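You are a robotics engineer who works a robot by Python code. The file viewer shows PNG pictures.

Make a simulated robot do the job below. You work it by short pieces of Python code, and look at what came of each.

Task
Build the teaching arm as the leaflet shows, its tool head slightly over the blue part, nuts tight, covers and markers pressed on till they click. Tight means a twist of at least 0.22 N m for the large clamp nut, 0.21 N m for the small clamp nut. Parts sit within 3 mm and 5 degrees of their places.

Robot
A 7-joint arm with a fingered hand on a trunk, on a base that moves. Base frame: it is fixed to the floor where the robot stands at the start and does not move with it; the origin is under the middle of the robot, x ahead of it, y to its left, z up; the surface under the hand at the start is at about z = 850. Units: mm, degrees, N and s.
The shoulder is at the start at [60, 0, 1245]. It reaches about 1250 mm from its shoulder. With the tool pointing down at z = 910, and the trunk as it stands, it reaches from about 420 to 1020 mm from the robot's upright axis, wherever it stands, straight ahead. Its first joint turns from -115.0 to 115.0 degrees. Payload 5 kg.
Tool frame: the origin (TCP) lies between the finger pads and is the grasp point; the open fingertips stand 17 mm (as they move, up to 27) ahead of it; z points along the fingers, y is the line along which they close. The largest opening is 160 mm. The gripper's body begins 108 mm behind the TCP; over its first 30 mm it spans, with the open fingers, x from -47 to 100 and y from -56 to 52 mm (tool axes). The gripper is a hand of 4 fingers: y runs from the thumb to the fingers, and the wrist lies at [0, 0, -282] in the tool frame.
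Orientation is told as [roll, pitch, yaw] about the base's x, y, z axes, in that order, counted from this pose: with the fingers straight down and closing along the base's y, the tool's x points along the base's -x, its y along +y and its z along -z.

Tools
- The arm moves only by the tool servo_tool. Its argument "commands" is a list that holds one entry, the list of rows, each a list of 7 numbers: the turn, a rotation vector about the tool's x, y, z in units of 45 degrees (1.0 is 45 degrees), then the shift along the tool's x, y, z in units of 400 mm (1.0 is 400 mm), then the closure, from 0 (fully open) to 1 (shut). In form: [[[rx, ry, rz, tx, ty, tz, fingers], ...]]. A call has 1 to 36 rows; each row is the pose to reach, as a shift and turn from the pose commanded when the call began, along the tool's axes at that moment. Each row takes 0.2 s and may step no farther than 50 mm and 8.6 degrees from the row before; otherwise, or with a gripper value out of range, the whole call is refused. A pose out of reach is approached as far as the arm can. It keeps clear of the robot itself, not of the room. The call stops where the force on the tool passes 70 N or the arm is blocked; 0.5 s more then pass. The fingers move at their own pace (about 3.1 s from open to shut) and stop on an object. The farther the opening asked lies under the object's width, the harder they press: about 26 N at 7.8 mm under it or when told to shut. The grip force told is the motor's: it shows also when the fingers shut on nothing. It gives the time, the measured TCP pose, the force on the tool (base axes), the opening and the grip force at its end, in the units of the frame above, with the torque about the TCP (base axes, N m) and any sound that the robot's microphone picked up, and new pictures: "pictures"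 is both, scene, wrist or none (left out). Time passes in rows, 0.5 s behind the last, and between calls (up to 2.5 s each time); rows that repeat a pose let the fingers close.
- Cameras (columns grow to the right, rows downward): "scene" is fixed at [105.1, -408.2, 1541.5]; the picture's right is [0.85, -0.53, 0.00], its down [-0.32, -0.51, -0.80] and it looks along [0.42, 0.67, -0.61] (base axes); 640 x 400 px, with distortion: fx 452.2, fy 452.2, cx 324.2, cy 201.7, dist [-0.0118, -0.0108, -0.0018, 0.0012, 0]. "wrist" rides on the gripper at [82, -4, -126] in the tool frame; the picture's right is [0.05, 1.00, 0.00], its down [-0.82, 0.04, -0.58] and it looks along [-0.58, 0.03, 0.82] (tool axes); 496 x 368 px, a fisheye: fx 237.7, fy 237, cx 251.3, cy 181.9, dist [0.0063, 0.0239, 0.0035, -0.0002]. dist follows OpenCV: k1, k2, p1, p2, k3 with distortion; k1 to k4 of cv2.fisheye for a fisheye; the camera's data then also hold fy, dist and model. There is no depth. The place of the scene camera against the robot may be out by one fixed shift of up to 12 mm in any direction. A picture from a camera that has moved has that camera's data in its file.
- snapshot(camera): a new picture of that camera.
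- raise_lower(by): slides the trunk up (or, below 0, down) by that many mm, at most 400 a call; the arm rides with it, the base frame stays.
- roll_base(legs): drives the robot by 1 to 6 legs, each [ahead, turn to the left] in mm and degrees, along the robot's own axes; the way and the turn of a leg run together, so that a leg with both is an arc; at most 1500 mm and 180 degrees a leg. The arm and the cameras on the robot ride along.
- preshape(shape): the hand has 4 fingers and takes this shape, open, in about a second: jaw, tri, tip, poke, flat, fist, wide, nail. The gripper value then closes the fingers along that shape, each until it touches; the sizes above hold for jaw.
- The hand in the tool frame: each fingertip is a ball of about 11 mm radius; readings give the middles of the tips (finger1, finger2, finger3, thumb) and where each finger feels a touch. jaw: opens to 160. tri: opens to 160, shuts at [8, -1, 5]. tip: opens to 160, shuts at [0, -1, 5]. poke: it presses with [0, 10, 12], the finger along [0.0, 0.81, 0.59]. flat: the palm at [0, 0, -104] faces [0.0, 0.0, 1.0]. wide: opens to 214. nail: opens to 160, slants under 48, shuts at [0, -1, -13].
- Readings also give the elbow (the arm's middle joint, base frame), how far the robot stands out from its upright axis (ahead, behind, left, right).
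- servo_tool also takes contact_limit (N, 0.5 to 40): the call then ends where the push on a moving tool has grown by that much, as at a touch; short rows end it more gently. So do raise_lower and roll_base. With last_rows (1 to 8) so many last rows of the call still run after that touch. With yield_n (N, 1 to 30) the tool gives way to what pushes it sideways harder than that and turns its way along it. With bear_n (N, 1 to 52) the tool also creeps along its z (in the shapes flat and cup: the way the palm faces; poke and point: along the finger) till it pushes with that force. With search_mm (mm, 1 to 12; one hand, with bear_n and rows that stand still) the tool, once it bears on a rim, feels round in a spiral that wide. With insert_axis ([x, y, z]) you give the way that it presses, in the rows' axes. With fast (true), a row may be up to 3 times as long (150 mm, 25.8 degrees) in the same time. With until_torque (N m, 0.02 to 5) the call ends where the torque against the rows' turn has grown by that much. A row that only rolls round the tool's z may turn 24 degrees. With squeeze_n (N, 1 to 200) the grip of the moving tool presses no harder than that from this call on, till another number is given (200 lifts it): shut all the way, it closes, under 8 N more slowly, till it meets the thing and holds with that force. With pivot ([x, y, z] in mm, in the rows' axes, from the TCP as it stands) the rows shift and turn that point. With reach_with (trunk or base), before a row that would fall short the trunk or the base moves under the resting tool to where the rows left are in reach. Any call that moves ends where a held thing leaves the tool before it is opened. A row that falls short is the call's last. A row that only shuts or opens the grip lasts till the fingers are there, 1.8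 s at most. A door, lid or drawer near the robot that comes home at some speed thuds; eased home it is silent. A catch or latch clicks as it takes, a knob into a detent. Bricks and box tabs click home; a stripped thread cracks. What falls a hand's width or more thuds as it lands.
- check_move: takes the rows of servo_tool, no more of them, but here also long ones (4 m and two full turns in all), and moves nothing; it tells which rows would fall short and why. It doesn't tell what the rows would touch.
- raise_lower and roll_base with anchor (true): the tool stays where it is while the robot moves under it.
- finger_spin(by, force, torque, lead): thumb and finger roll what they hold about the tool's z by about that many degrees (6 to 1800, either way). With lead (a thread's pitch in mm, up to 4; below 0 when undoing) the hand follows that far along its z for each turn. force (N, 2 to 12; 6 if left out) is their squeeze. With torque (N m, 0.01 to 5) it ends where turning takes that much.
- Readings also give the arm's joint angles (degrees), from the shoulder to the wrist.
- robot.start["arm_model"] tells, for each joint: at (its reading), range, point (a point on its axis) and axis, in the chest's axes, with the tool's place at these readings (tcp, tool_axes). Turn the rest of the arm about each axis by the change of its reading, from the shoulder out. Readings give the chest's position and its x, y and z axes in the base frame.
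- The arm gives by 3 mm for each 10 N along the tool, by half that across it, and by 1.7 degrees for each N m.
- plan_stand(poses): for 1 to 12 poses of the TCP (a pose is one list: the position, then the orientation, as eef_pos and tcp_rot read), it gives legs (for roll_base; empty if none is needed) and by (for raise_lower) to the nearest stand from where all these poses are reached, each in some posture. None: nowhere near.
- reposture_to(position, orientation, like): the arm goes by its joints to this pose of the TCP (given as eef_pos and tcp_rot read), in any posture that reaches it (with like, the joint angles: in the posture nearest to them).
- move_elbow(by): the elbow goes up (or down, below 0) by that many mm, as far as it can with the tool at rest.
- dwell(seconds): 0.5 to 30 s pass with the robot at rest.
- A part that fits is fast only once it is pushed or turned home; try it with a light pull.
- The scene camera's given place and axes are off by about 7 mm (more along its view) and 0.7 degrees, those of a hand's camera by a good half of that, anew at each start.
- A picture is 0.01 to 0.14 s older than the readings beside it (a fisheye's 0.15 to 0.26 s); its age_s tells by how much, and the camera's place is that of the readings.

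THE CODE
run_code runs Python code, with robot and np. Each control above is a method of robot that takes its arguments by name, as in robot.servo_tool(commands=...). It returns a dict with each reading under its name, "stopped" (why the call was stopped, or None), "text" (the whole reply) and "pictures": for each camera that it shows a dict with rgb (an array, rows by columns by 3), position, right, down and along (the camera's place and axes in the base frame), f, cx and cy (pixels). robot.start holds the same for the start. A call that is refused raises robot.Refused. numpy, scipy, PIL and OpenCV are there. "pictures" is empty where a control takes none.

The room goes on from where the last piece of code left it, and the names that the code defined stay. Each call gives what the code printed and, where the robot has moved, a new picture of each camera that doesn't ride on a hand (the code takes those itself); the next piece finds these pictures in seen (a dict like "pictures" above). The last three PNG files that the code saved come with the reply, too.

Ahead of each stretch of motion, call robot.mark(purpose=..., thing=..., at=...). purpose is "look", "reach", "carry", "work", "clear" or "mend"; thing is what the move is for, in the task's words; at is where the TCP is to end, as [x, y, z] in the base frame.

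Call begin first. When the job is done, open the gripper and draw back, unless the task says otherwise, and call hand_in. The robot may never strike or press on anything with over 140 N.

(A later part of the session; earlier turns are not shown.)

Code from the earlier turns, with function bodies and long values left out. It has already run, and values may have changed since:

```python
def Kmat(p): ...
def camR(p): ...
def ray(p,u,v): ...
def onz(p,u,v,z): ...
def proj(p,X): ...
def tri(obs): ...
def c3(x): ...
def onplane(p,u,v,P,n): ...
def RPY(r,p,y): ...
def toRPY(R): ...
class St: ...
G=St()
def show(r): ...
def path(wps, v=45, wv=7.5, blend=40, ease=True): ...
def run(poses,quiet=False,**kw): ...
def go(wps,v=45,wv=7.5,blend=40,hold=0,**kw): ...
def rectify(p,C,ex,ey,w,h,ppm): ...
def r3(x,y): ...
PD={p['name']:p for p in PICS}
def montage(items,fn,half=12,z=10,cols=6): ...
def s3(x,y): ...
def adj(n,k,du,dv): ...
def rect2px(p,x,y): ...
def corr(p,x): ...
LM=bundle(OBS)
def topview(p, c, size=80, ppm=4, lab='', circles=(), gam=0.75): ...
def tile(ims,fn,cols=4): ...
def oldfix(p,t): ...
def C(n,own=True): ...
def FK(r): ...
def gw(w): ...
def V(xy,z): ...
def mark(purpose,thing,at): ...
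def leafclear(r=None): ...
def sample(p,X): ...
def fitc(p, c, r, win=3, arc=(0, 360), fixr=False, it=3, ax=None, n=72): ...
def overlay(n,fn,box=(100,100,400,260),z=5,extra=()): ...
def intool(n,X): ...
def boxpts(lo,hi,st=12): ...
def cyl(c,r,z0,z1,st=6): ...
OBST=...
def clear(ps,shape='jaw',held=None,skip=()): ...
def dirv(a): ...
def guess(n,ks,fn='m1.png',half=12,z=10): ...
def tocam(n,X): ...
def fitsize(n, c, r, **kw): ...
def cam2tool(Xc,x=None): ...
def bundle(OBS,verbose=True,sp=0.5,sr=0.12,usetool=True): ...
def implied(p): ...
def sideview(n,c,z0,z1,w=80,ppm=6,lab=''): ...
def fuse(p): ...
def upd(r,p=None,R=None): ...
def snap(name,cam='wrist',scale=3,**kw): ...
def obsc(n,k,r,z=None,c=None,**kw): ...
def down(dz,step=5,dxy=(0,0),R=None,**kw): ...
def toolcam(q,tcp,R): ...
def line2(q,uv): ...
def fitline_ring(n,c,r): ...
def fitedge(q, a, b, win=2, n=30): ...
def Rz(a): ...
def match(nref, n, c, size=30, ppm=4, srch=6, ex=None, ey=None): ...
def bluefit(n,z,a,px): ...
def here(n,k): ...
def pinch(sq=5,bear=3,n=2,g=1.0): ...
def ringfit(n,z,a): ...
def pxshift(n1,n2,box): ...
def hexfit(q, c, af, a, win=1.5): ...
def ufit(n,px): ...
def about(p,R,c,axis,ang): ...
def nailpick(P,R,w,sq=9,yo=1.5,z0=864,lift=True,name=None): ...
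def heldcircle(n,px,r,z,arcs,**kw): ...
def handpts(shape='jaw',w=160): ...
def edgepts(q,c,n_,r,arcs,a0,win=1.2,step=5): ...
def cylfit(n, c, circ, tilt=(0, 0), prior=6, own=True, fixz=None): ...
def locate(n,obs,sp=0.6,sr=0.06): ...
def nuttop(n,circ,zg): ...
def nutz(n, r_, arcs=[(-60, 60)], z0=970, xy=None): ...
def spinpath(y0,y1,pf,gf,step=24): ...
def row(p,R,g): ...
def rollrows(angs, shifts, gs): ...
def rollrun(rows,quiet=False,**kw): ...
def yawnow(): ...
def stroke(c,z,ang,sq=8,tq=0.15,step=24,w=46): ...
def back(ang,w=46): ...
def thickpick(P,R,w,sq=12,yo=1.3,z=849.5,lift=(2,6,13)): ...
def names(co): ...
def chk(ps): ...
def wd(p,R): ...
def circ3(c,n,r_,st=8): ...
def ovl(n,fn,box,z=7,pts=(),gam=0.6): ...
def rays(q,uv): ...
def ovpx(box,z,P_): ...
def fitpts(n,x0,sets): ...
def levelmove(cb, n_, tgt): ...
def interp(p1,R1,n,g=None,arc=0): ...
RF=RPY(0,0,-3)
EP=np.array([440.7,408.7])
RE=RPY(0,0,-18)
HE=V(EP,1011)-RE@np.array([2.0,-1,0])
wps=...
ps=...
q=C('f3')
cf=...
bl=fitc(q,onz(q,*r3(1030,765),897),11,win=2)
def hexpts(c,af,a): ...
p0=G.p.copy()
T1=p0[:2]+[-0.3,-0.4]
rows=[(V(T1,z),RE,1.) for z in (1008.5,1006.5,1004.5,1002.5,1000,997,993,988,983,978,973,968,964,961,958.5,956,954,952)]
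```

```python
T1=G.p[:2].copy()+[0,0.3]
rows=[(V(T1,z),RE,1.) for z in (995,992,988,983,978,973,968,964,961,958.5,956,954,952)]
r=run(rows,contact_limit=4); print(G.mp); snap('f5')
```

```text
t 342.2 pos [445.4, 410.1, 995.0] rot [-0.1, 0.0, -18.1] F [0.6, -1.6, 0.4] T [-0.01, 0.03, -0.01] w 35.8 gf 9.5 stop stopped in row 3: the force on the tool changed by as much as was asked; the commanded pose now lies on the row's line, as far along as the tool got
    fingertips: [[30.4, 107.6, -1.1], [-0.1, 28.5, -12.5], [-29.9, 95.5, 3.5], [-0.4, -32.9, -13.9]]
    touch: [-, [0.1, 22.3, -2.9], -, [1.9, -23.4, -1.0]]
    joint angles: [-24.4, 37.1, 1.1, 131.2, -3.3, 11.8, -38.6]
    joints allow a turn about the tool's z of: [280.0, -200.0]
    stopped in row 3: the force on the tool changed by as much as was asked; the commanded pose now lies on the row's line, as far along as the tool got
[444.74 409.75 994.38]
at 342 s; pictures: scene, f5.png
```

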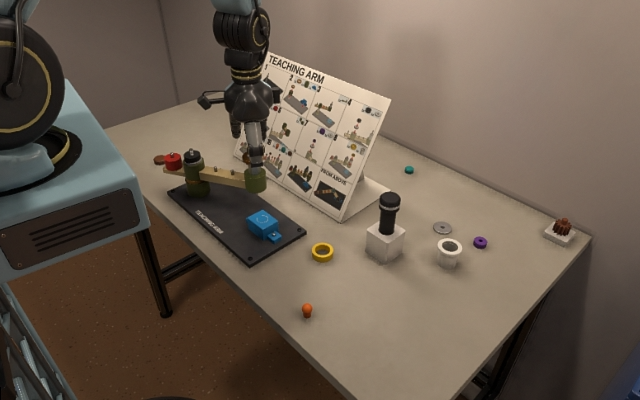

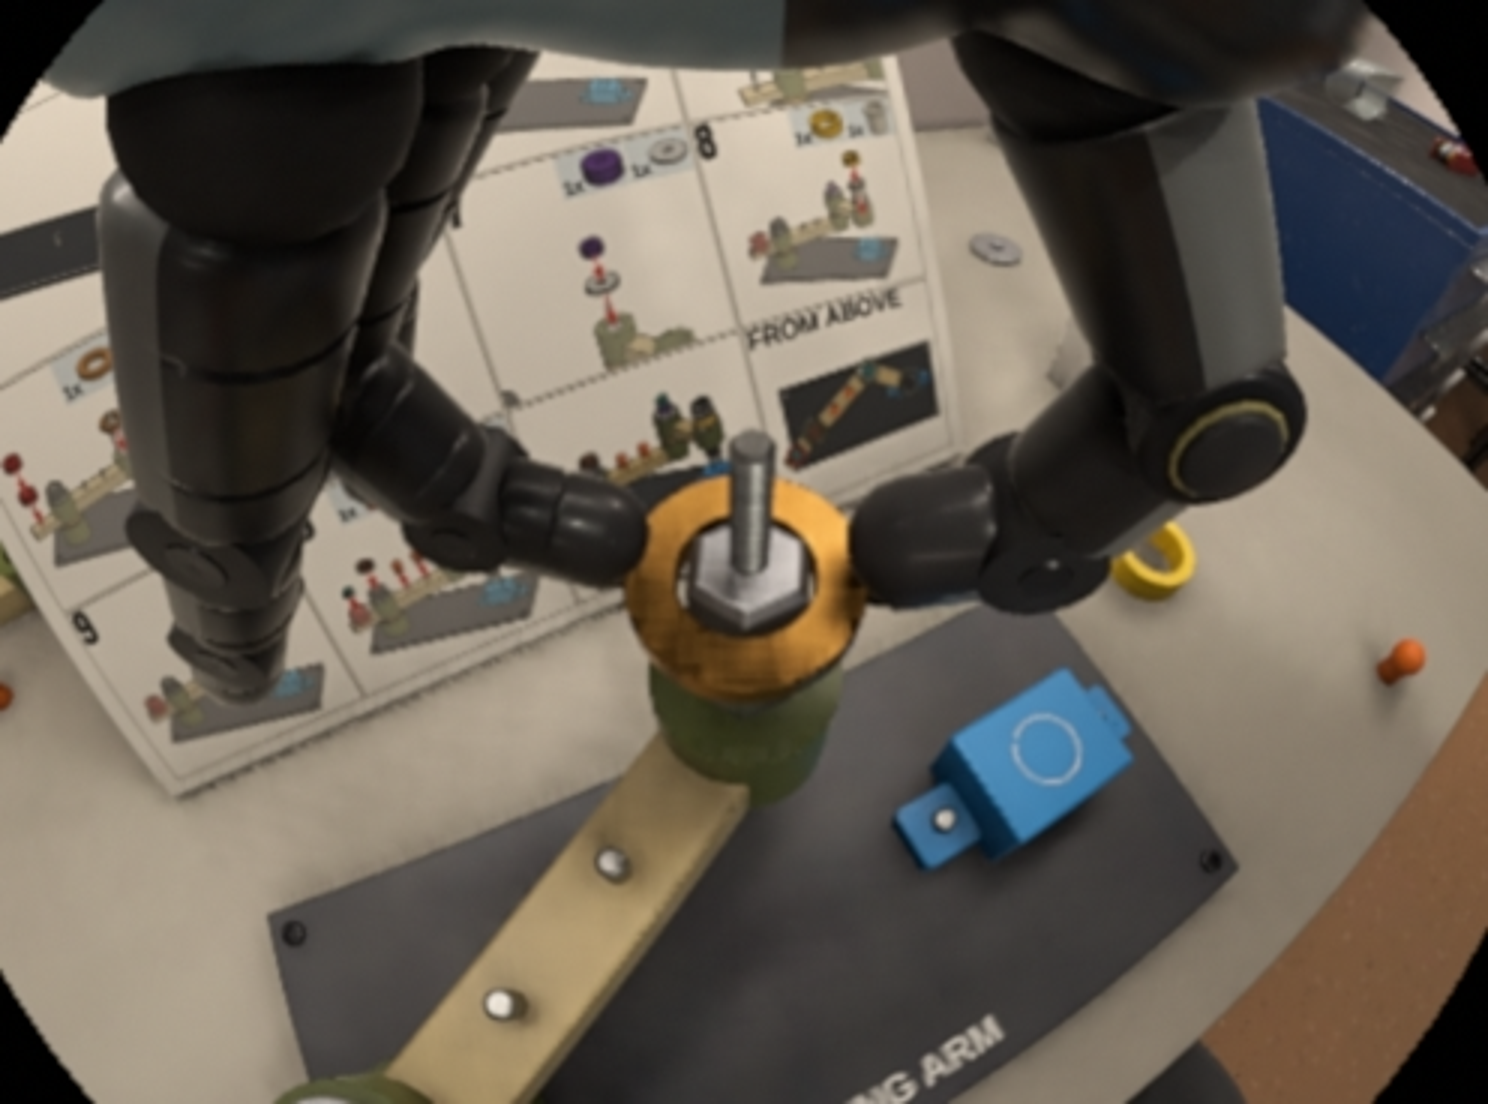

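```python
locate('f5',{'sc2':r3(293,933),'sc4':r3(1211,860),'pin1':r3(944,818),'or2':r3(1408,657),'pinA':r3(498,1004),'pinB':r3(608,863),'washR':r3(995,248)})
q=C('f5'); print(G.mp)
cf=cylfit('f5',onz(q,*r3(746,576),998),[(0,24.9,[(-60,-15),(15,60)]),(0,14.3,[(-80,-35),(35,80),(110,250)]),(7,24.9,[(125,235)])],tilt=(0,-5),prior=10); print(cf,intool('f5',cf[0]),cf[0]-7*cf[2])
print('stud top',onz(q,*r3(752,444),1034.5),'hub',fitc(q,V(EP,953),25,win=2,arc=[(70,150),(230,270)],fixr=True))
E2=np.array([441.6,409.6])
ovl('f5','ov.png',(185,100,310,230),8,[np.r_[circ3(cf[0],cf[2],24.9),circ3(cf[0],cf[2],14.3)],np.r_[circ3(cf[0]-7*cf[2],cf[2],24.9),circ3(cf[0]-7*cf[2],cf[2],14.3)],hexpts(V(E2,1000),24,-49.2),circ3(V(E2,1034.5),[0,0,1],3.5,20),circ3(V(E2,1003),[0,0,1],3.5,20),circ3(V(E2,953),[0,0,1],25)])
```

```text
DP [-0.29 -0.99 -0.37 -0.01  0.06 -0.  ] {'sc2': np.float64(0.6), 'sc4': np.float64(0.4), 'pin1': np.float64(0.3), 'or2': np.float64(0.1), 'pinA': np.float64(0.1), 'pinB': np.float64(1.3), 'washR': np.float64(0.6)}
[444.45 409.98 993.99]
(array([441.37, 409.99, 998.17]), array([-0.9 , -4.43]), array([-0.07,  0.04,  1.  ]), 0.13) [ 2.94 -0.96 -4.18] [441.85 409.72 991.2 ]
stud top [ 441.53  409.36 1034.5 ] hub (array([438.66, 409.38, 953.  ]), 25.0, 0.37)
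at 342 s; pictures: ov.png
```

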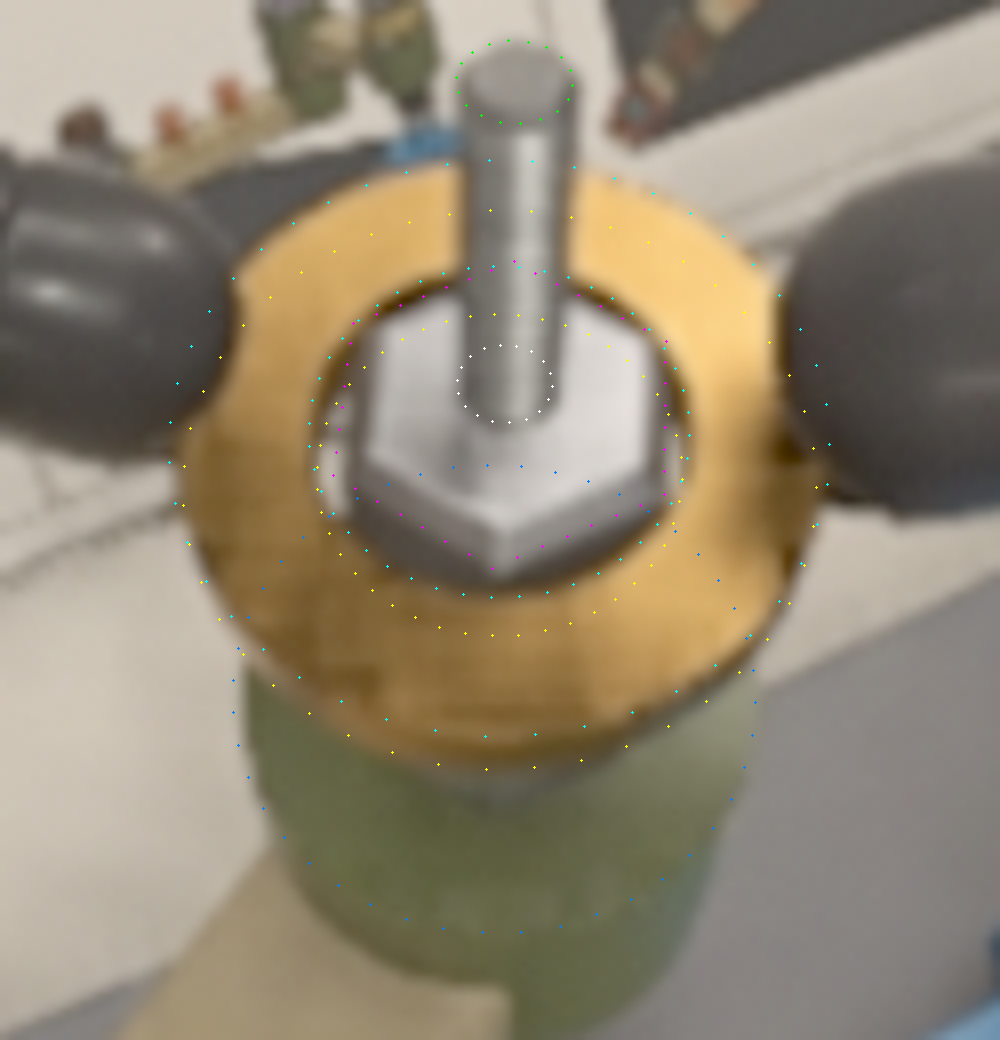

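```python
cc=cf[0]-3.5*cf[2]
p1,R1,an_=levelmove(cc,cf[2],cc+[0.0,-0.4,0]); print(p1,toRPY(R1),an_)
rows=interp(p1,R1,3)+[(p1-[0,0,d_],R1,1.) for d_ in (1.5,4,7,11,15,19,23,27,30,33,35.5,38,40,42)]
r=run(rows,contact_limit=4); print(G.mp); snap('f6')
```

```text
[444.4  409.61 993.8 ] [  0.85   4.52 -18.21] 4.525605479602306
t 346.2 pos [442.6, 409.5, 957.0] rot [0.7, 4.2, -18.2] F [-1.0, -0.4, -0.8] T [0.03, 0.0, 0.03] w 35.9 gf 9.5 stop stopped in row 17: the force on the tool changed by as much as was asked; the commanded pose now lies on the row's line, as far along as the tool got
    fingertips: [[30.4, 107.6, -1.1], [-0.1, 28.5, -12.5], [-29.9, 95.5, 3.5], [0.1, -33.9, -13.6]]
    touch: [-, [-0.1, 21.8, -2.5], -, [0.6, -23.7, -0.7]]
    joint angles: [-17.9, 42.5, 6.1, 128.8, -2.9, 11.2, -41.8]
    joints allow a turn about the tool's z of: [280.0, -190.0]
    stopped in row 17: the force on the tool changed by as much as was asked; the commanded pose now lies on the row's line, as far along as the tool got
[443.   409.88 956.72]
at 346 s; pictures: scene, f6.png
```

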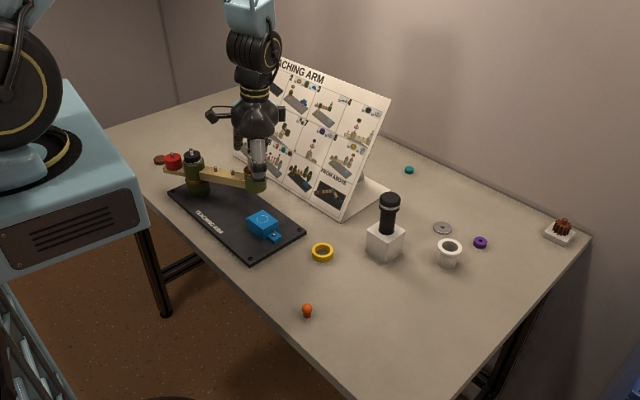

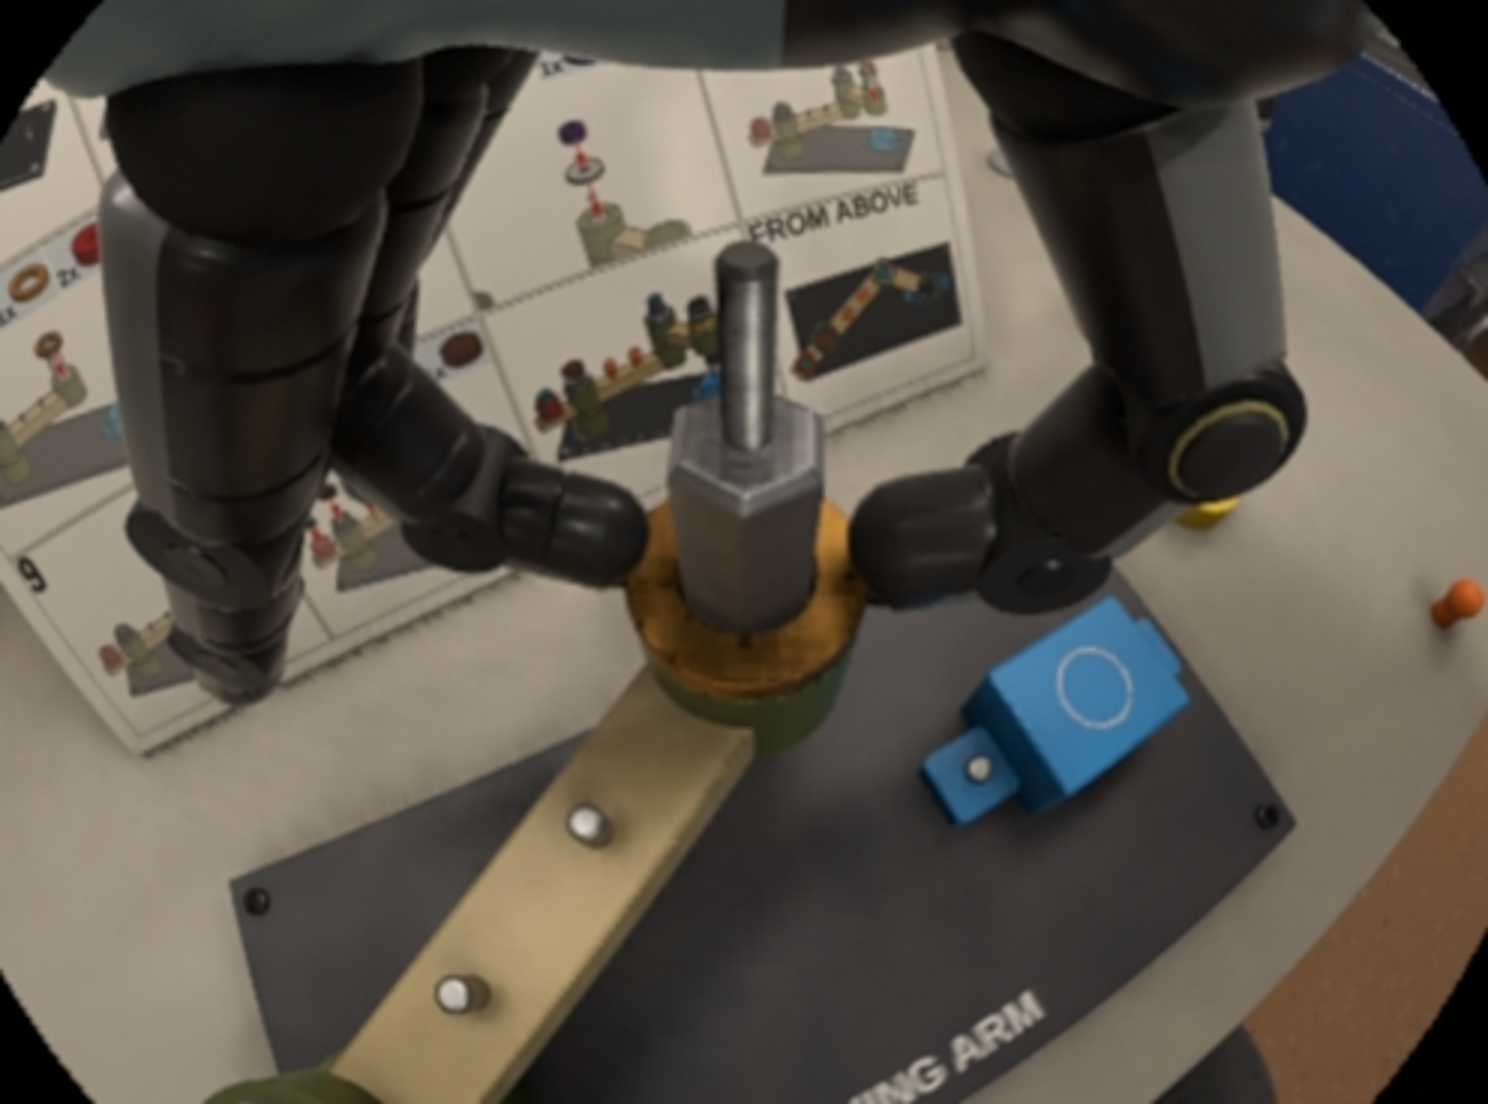

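```python
locate('f6',{'sc2':r3(257,901),'sc4':r3(1267,815),'pin1':r3(978,768),'or2':r3(1465,598),'pinA':r3(453,995),'pinB':r3(585,823)})
q=C('f6'); print('stud',fitc(q,onz(q,*r3(747,260),1034.5),3.3,win=1))
print(onz(q,*r3(453,995),945.5),onz(q,*r3(585,823),945.5))
hx=hexfit(q,V((441.5,409.5),1003),20,-49,win=1.0); print(hx)
tile([topview(q,V((441.5,409.5),1003),size=50,ppm=12,circles=(10,12)),topview(q,V((441.5,409.5),960),size=70,ppm=600/70,circles=(14.3,25))],'tv.png')
FH=LM['fhex']; FR=LM['fround']; FM=(FH+FR)/2; aF=np.degrees(np.arctan2(*(FR-FH)[1::-1])); print(FM,aF,np.linalg.norm(FR-FH))
```

```text
DP [-0.23 -0.72  0.12  0.02  0.04  0.05] {'sc2': np.float64(0.7), 'sc4': np.float64(0.4), 'pin1': np.float64(0.6), 'or2': np.float64(0.1), 'pinA': np.float64(0.3), 'pinB': np.float64(0.8)}
stud (array([ 440.88,  409.4 , 1034.5 ]), 3.95, 0.17)
[374.11 486.14 945.5 ] [403.11 452.88 945.5 ]
(array([ 440.96,  409.92, 1003.  ]), np.float64(20.78), np.float64(-48.61), array([-10.8,  17.7,  -0.6,  -2.4, -13.6,  -1.4]))
[627.5  830.23 893.7 ] -78.49742671560081 104.83359106429869
at 346 s; pictures: tv.png
```

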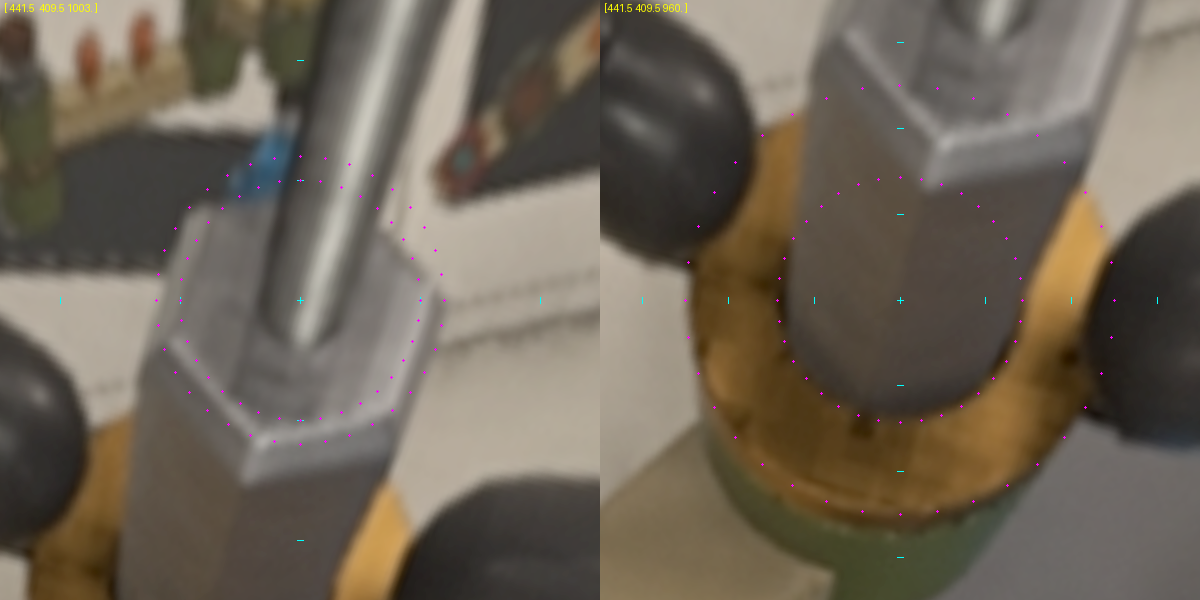

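```python
EP=np.array([441.1,409.5]); LM['estud']=V(EP,1034.5); LM['pinA']=np.array([374.2,486.1,945.5]); LM['pinB']=np.array([402.9,452.8,945.5])
OBST['epost']=np.r_[cyl(EP,25,910,960),cyl(EP,14,953,1003),cyl(EP,4,1003,1035)]
RG=RPY(0,0,-78.5); p0=G.p.copy(); R1=G.R.copy(); g0=G.g; G.g=0
def fwps(): return [(V(p0[:2]+[-2,0],1072),RPY(0,1,-20),gw(130)),(V((400,560),1078),RPY(0,0,-32),gw(100)),(V((425,760),1050),RPY(0,0,-52),gw(80)),(V((570,845),975),RPY(0,0,-73),gw(70)),(V(FM[:2],925),RG,gw(66))]
ps=path(fwps(),v=48,wv=7,blend=70); G.g=g0
print(len(ps),clear(ps[2:],'jaw'),[round(wd(a,b)) for a,b,_ in ps]); chk(ps+[(V(FM[:2],872),RG,gw(60))])
print(clear([(V(FM[:2],872)+RG@np.array([0,4,0]),RG,gw(52))],'jaw'))
```

```text
16 {'leaflet': 68, 'post': 75, 'link': 101, 'epost': 38, 'fore': 16, 'or1': 29, 'reds': 106} [487, 477, 481, 496, 518, 548, 585, 626, 668, 713, 757, 798, 838, 871, 888, 895]
every row is in reach
fingertips at the last pose, as now bent (base frame): [[728.0, 881.0, 871.0], [656.0, 835.0, 882.0], [728.0, 819.0, 866.0], [596.0, 823.0, 883.0]]
{'leaflet': 86, 'fore': 7, 'or1': 6}
at 346 s; pictures: scene
```

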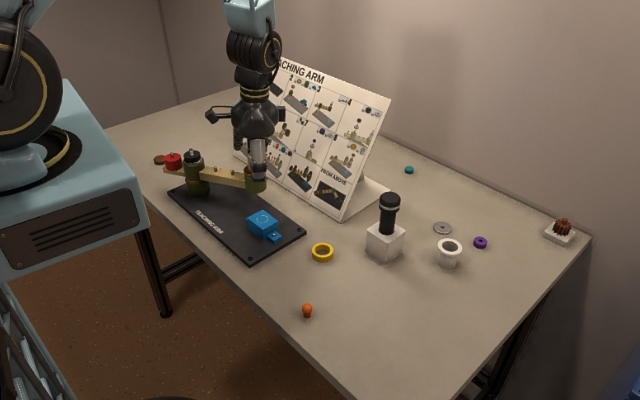

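```python
mark('clear','brass ring',V(p0[:2],1072))
r=robot.preshape(shape='jaw'); upd(r); G.g=0; show(r)
mark('reach','forearm',V(FM[:2],872))
ps=path(fwps(),v=48,wv=7,blend=70)
r=run(ps+[ps[-1]]*2); print(leafclear()); snap('g1')
```

```text
t 347.1 pos [442.4, 409.5, 957.0] rot [0.7, 4.2, -18.2] F [0.3, 0.8, 0.0] T [0.01, -0.02, 0.01] w 158.0 gf 0.1 stop None
    fingertips: [[29.9, 91.3, 6.6], [0.3, 85.3, 7.4], [-30.1, 89.7, 6.5], [0.7, -89.2, 5.2]]
    joint angles: [-17.9, 42.5, 6.1, 128.8, -2.9, 11.2, -41.8]
t 351.2 pos [629.0, 831.0, 922.8] rot [0.0, 0.0, -78.8] F [-0.2, -0.3, 0.0] T [-0.03, 0.0, 0.01] w 65.7 gf 0.1 stop None
    mean force: [0.19, -0.08, -0.05]
    fingertips: [[29.5, 44.2, 7.0], [0.4, 44.3, 8.1], [-30.3, 43.9, 5.9], [0.0, -46.4, 4.6]]
    joint angles: [-48.4, 73.8, -11.7, 53.7, 14.0, 53.6, 30.0]
    joints allow a turn about the tool's z of: [160.0, -230.0]
[157, 138]
at 351 s; pictures: scene, g1.png
```

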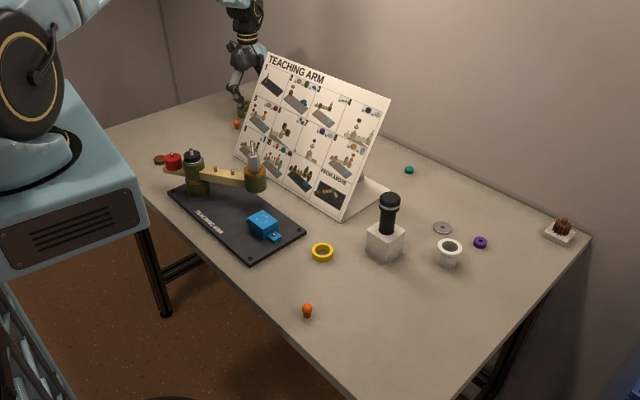

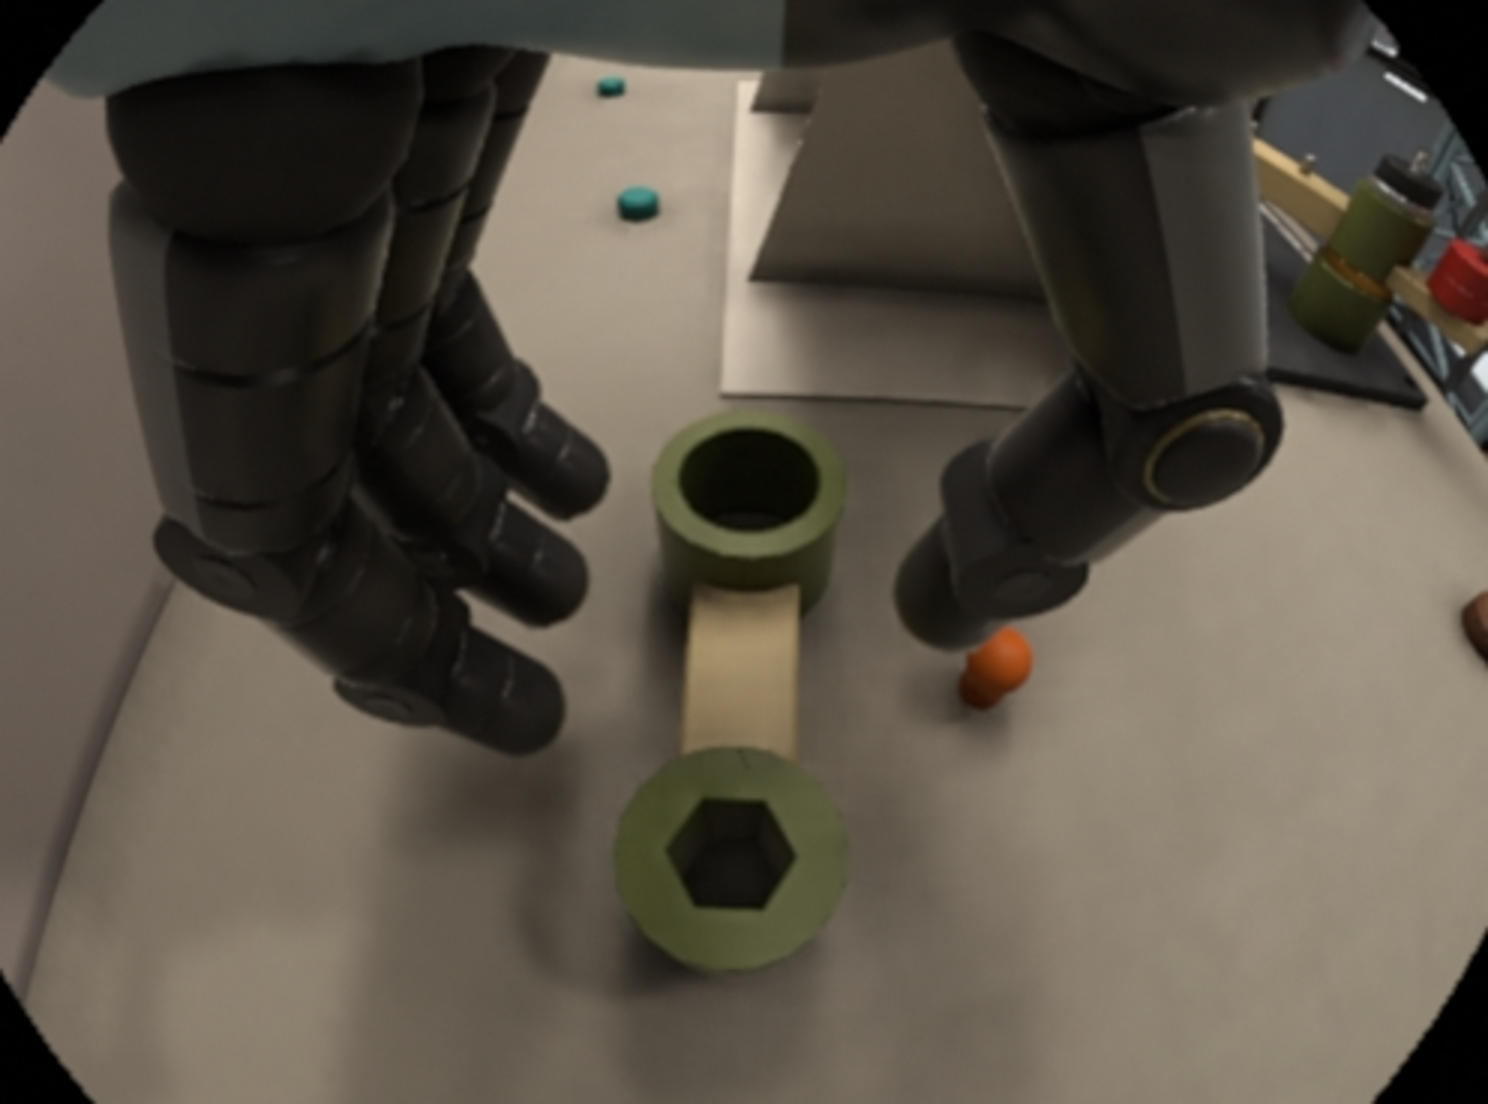

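```python
q=C('g1')
h1=fitc(q,FH,25,win=2); h2=fitc(q,FR,27.5,win=2,arc=[(-78-100,-78+100)]); h3=fitc(q,FR,19.5,win=2); hx=hexfit(q,h1[0],24.5,-78.5); print(h1,h2,h3,hx,sep='\n')
FH=(h1[0]+hx[0])/2; FR=(h2[0]+h3[0])/2; FM=(FH+FR)/2; aF=np.degrees(np.arctan2(*(FR-FH)[1::-1])); print(FM,aF,np.linalg.norm(FR-FH))
for px_ in [(692,588),(799,586),(683,750),(796,752)]: print('bar',onz(q,*r3(*px_),873), RG.T@(onz(q,*r3(*px_),873)-FM))
print('or1',onz(q,*r3(999,660),870.8),'teal2',onz(q,*r3(638,197),863),'teal1',onz(q,*r3(611,83),863))
for px_ in [(722,392),(738,82),(1020,405),(751,279),(752,110)]: print('foot',onz(q,*r3(*px_),854))
print(intool('g1',FM),intool('g1',onz(q,*r3(999,660),870.8)))
```

```text
(array([618.34, 881.25, 893.6 ]), 24.91, 0.15)
(array([639.34, 778.43, 893.8 ]), 27.89, 0.17)
(array([639.47, 778.57, 893.8 ]), 19.97, 0.11)
(array([618.34, 881.17, 893.6 ]), np.float64(24.21), np.float64(-78.02), array([ 0.4, -0.1,  0.6,  0.9, -0.5,  0.1]))
[628.87 829.86 893.7 ] -78.41359353998186 104.85019047344521
bar [649.14 806.27 873.  ] [-27.15  15.15  20.7 ]
bar [619.4  797.92 873.  ] [-29.4  -15.65  20.7 ]
bar [637.8  854.23 873.  ] [22.1  13.61 20.7 ]
bar [609.85 847.67 873.  ] [ 21.25 -15.09  20.7 ]
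or1 [558.15 807.29 870.8 ] teal2 [756.36 556.31 863.  ] teal1 [861.03 340.24 863.  ]
foot [668.16 701.8  854.  ]
foot [763.6  292.63 854.  ]
foot [545.94 673.17 854.  ]
foot [676.48 615.76 854.  ]
foot [734.25 365.77 854.  ]
[-1.5  -0.35 29.27] [ -9.76 -74.13  52.16]
at 351 s; pictures: none, as the robot has not moved
```

```python
LM['teal2']=np.array([756.0,556.0,863.]); LM['or1']=np.array([557.8,807.3,870.8])
RG=RPY(0,0,aF); TG=V(FM[:2],873.5)+RG@np.array([2.3,2.0,0])
rows=[(V(TG[:2],z),RG,gw(w_)) for z,w_ in ((917,56),(908,50),(899,50),(891,50),(884,50),(878,50),(873.5,50))]
r=run(rows,contact_limit=4); print(G.mp-TG)
if not r['stopped']:
    r=run([(G.p.copy(),G.R.copy(),1.)]*3,squeeze_n=24)
snap('g2')
```

```text
t 353.6 pos [629.4, 833.1, 873.6] rot [0.0, 0.0, -78.2] F [0.7, 0.3, -0.1] T [0.03, 0.04, 0.01] w 50.8 gf 0.0 stop None
    fingertips: [[30.2, 36.0, 6.2], [-0.2, 35.8, 6.0], [-30.5, 36.1, 6.0], [-0.2, -37.1, 3.5]]
    joint angles: [-48.0, 78.4, -11.2, 50.3, 13.9, 52.3, 29.9]
    joints allow a turn about the tool's z of: [160.0, -230.0]
[-0.98  0.04  0.57]
t 355.5 pos [629.2, 833.0, 873.7] rot [0.1, 0.0, -78.2] F [-0.1, -0.6, -0.2] T [0.01, -0.02, 0.02] w 26.9 gf 24.3 stop None
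    mean force: [-0.02, 0.23, 0.16]
    fingertips: [[30.6, 23.8, 5.5], [0.0, 21.8, 5.7], [-30.6, 24.1, 5.0], [0.0, -26.1, 4.2]]
    touch: [[33.8, 17.5, 5.7], [0.0, 13.1, 6.0], [-34.8, 17.9, 6.0], [0.4, -16.5, 4.3]]
    joint angles: [-48.0, 78.3, -11.2, 50.4, 13.9, 52.2, 29.9]
    joints allow a turn about the tool's z of: [160.0, -230.0]
at 356 s; pictures: scene, g2.png
```

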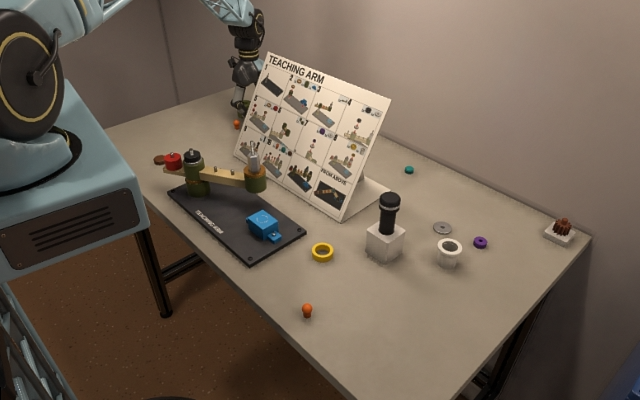

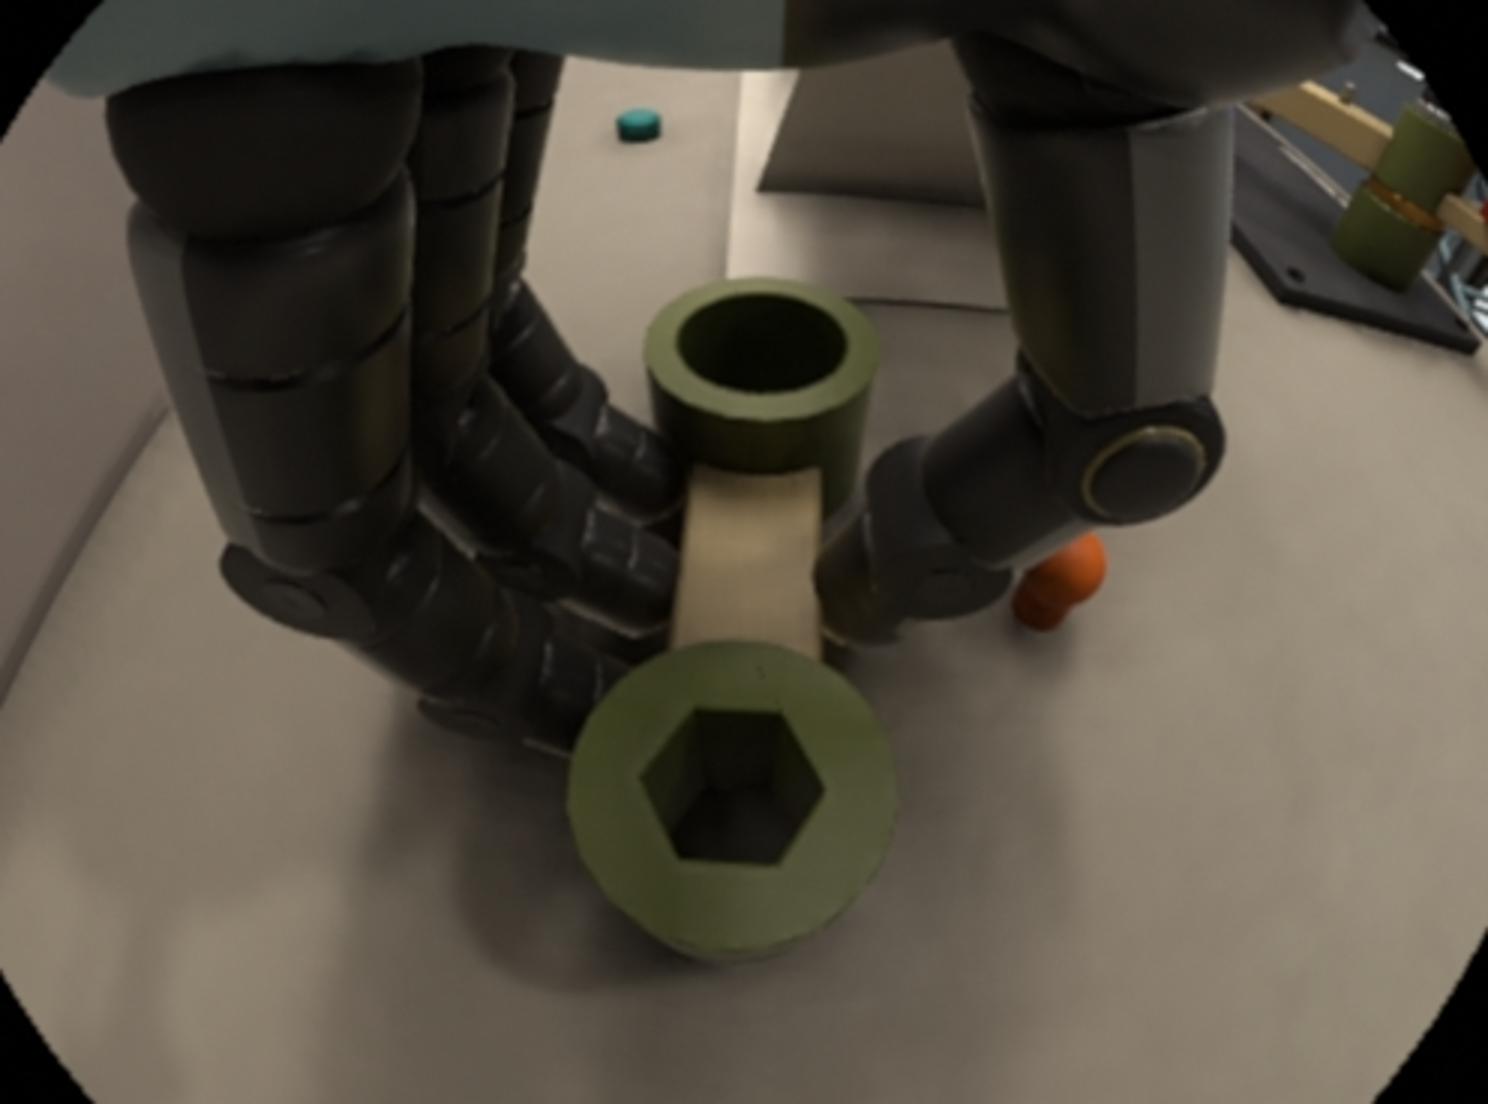

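```python
q=C('g2')
h1=fitc(q,FH,25,win=2.5); h2=fitc(q,FR,27.8,win=2.5,arc=[(-78-100,-78+100)]); h3=fitc(q,FR,20,win=2.5); hx=hexfit(q,h1[0],24.3,-78.5); print(h1,h2,h3,hx,sep='\n')
FH2=(h1[0]+hx[0])/2; FR2=(h2[0]+h3[0])/2; aF2=np.degrees(np.arctan2(*(FR2-FH2)[1::-1])); print(aF2,np.linalg.norm(FR2-FH2),toRPY(G.mR))
hexT=intool('g2',FH2); rndT=intool('g2',FR2); print(hexT,rndT)
heldF=np.r_[cyl(hexT[:2],25,-20,22),cyl(rndT[:2],28,-20,22)]
dy=aF2-toRPY(G.mR)[2]; RP=RPY(0,0,-108.6-dy); print(dy)
TPp=V(EP,0)-RP@np.array([hexT[0],hexT[1],0]); print(TPp)
p0=G.p.copy(); OBST['fore_old']=OBST.pop('fore')
wps=[(p0+[0,0,75],G.R,1.),(V((520,830),1020),RPY(0,0,-82),1.),(V((385,690),1075),RPY(0,0,-92),1.),(V((385,480),1085),RPY(0,0,-104),1.),(V(TPp[:2],1085),RP,1.),(V(TPp[:2],1066),RP,1.)]
ps=path(wps,v=42,wv=6,blend=50); print(len(ps),clear(ps,'jaw',held=heldF,skip=('fore_old',)),[round(wd(a,b)) for a,b,_ in ps]); chk(ps+[(V(TPp[:2],980),RP,1.)])
print(clear([(V(TPp[:2],z),RP,gw(30)) for z in (1030,1000,982)],'jaw'))
```

```text
(array([617.78, 881.92, 893.6 ]), 24.94, 0.15)
(array([637.82, 778.84, 893.8 ]), 27.92, 0.1)
(array([637.91, 778.97, 893.8 ]), 20.0, 0.11)
(array([617.8 , 882.02, 893.6 ]), np.float64(24.38), np.float64(-78.66), array([ 1.4, -1.7,  0.6, -0.8,  0.9, -0.3]))
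-78.97845508172118 105.00599024903421 [  0.07   0.05 -78.21]
[ 50.05  -0.79 -19.01] [-54.94  -2.19 -19.3 ]
-0.7678884682483158
[426.52 361.61   0.  ]
19 {'leaflet': 61, 'post': 73, 'link': 106, 'epost': 9, 'or1': 28, 'reds': 109} [902, 891, 870, 845, 816, 779, 739, 699, 659, 619, 582, 550, 518, 489, 465, 449, 439, 434, 434]
every row is in reach
fingertips at the last pose, as now bent (base frame): [[459.0, 382.0, 974.0], [447.0, 354.0, 974.0], [441.0, 325.0, 975.0], [403.0, 368.0, 977.0]]
{'leaflet': 86, 'post': 111, 'blue': 68, 'link': 50, 'epost': 4, 'plate': 101}
at 356 s; pictures: scene
```

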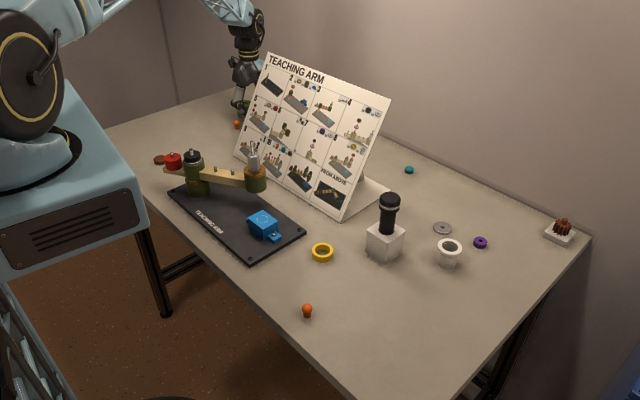

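```python
mark('carry','forearm',V(TPp[:2],983))
R1=G.R.copy()
ps0=[(p0+[0,0,z],R1,1.) for z in (2,7,18)]
G.p=p0+[0,0,18]; ps=path(wps[:-1]+[(V(TPp[:2],1062),RP,1.)],v=42,wv=6,blend=45); G.p=p0.copy()
ps=ps0+ps+[(V(TPp[:2],z),RP,1.) for z in (1052,1042,1035,1033,1033,1033)]
r=run(ps); snap('g3')
```

```text
t 361.3 pos [427.3, 360.4, 1034.3] rot [-0.1, 0.0, -107.9] F [-0.4, -0.3, -2.3] T [0.0, -0.01, 0.04] w 26.8 gf 23.7 stop None
    mean force: [-0.12, -0.12, -2.11]
    fingertips: [[30.6, 23.8, 5.5], [0.0, 21.8, 5.7], [-30.6, 24.1, 5.0], [0.0, -26.1, 4.2]]
    touch: [[34.0, 17.4, 5.2], [-0.1, 13.3, 5.9], [-35.2, 17.8, 6.1], [0.5, -17.0, 4.0]]
    joint angles: [-31.8, 30.8, -12.2, 136.8, 25.7, 14.4, 18.8]
    joints allow a turn about the tool's z of: [200.0, -280.0]
at 361 s; pictures: scene, g3.png
```

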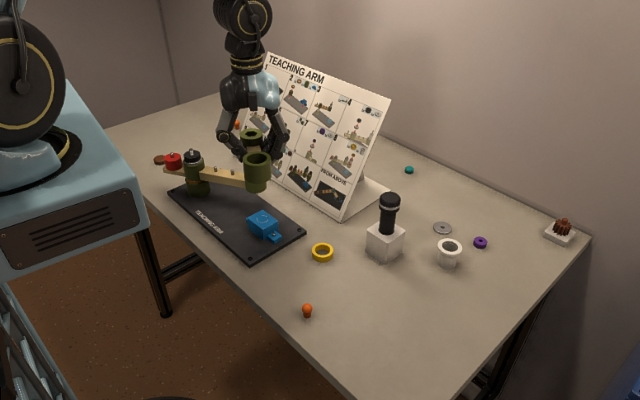

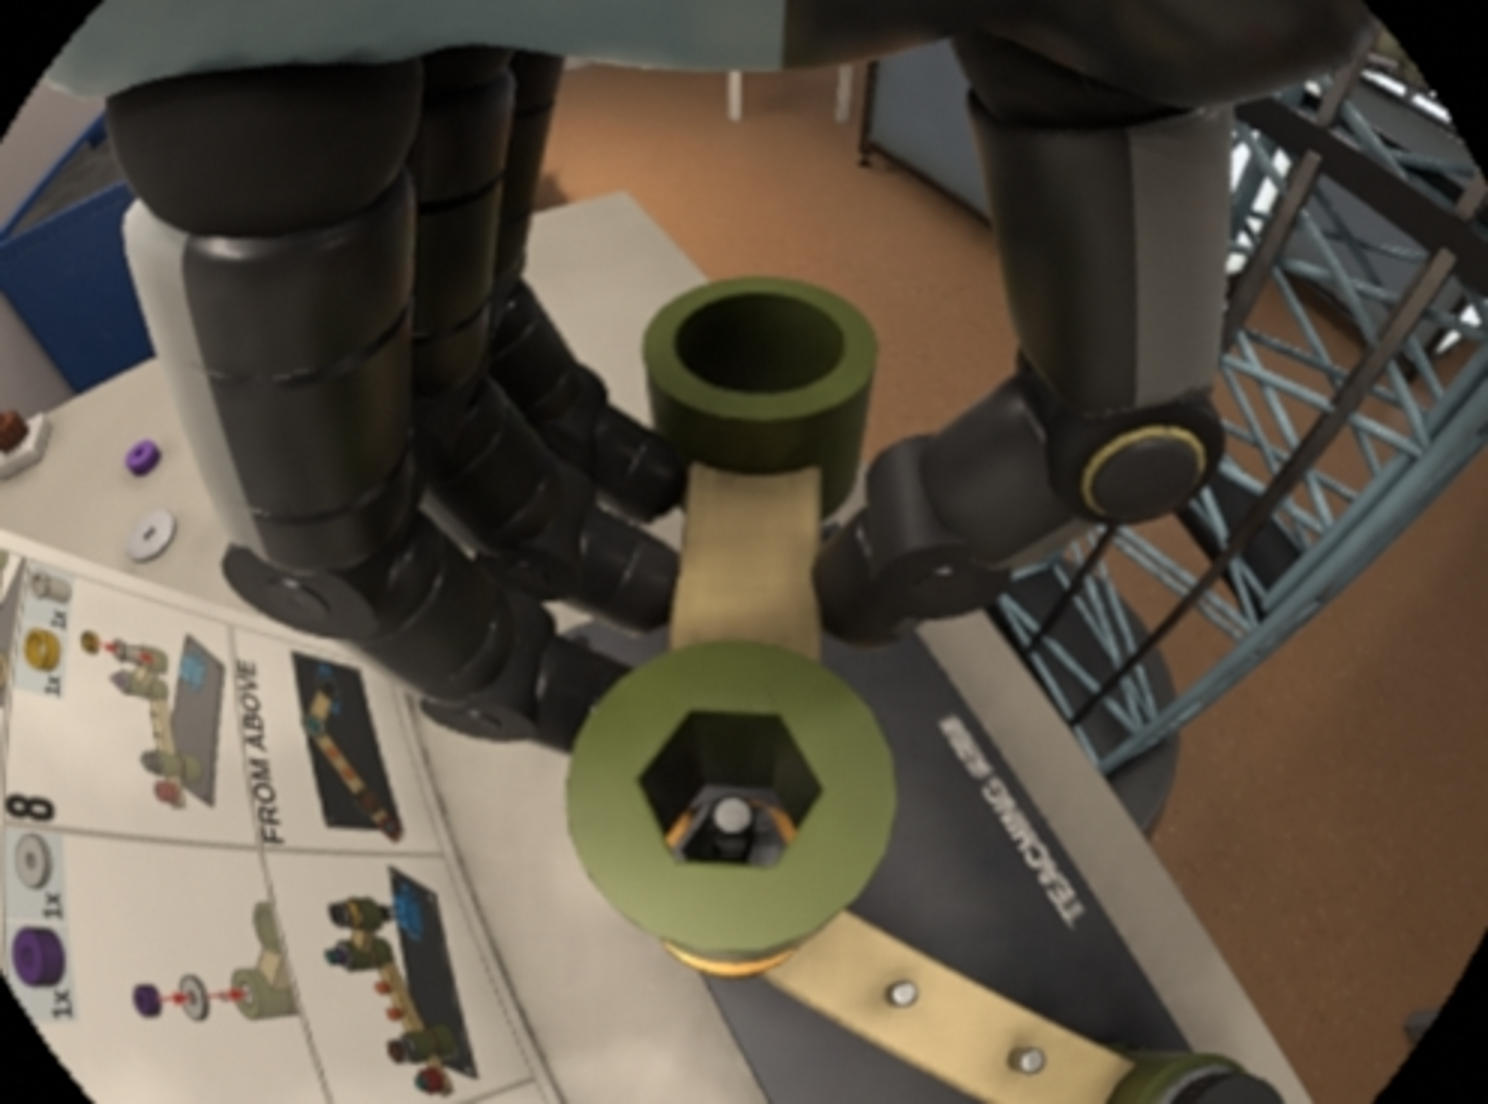

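```python
LM.pop('fhex',None); LM.pop('fround',None)
locate('g3',{'purple':r3(143,452),'washR':r3(150,535),'pinA':r3(1031,1059),'pinB':r3(904,994),'estud':r3(732,815)})
q=C('g3'); zc=q['position'][2]-(C('g2')['position'][2]-893.7); print(zc,G.mp)
def forefit(n,zc):
    q=C(n); p_=PD[n]; a_=toRPY(p_['R'])[2]
    c1=p_['tcp']+p_['R']@hexT; c2=p_['tcp']+p_['R']@rndT; c1[2]=c2[2]=zc
    h1=fitc(q,c1,25,win=2.5); h2=fitc(q,c2,27.8,win=2.5,arc=[(a_-100,a_+100)]); h3=fitc(q,c2,20,win=2.5); hx=hexfit(q,h1[0],24.3,a_-0.7); print(h1,h2,h3,hx,sep='\n')
    A_=(h1[0]+hx[0])/2; B_=(h2[0]+h3[0])/2; print('hex',A_,'round',B_,'dir',np.degrees(np.arctan2(*(B_-A_)[1::-1])),np.linalg.norm(B_-A_)); return A_,B_
A_,B_=forefit('g3',zc)
st=fitc(q,V(EP,1034.5),3.5,win=1.2); print('stud',st, 'ring',fitc(q,V(EP,960),24.7,win=2,arc=[(40,100)],fixr=True))
ovl('g3','ov.png',(195,30,310,160),8,[hexpts(A_,24.3,-108.6),hexpts(A_-[0,0,42],24.3,-108.6),hexpts(V(EP,1003),20.5,-108.7),circ3(V(EP,1034.5),[0,0,1],3.5,20),circ3(V(EP,960),[0,0,1],24.7),hexpts(V(EP,1000),23.7,-108.7)],gam=0.5)
```

```text
DP [-0.59 -0.28 -0.43 -0.01  0.1   0.01] {'purple': np.float64(1.3), 'washR': np.float64(0.3), 'pinA': np.float64(0.5), 'pinB': np.float64(0.7), 'estud': np.float64(0.5)}
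1053.6735490503047 [ 426.95  361.03 1034.47]
(array([ 441.76,  409.66, 1053.67]), 25.0, 0.11)
(array([ 407.71,  309.24, 1053.67]), 27.97, 0.15)
(array([ 408.24,  309.31, 1053.67]), 20.1, 0.14)
(array([ 441.76,  409.63, 1053.67]), np.float64(24.14), np.float64(-108.18), array([-0.1, -0.2,  0.3, -1.3,  0.6, -0.5]))
hex [ 441.76  409.65 1053.67] round [ 407.98  309.27 1053.67] dir -108.60426435829196 105.91084994852265
stud (array([ 441.32,  409.39, 1034.5 ]), 3.11, 0.0) ring (array([441.19, 409.99, 960.  ]), 24.7, 0.07)
at 361 s; pictures: ov.png
```

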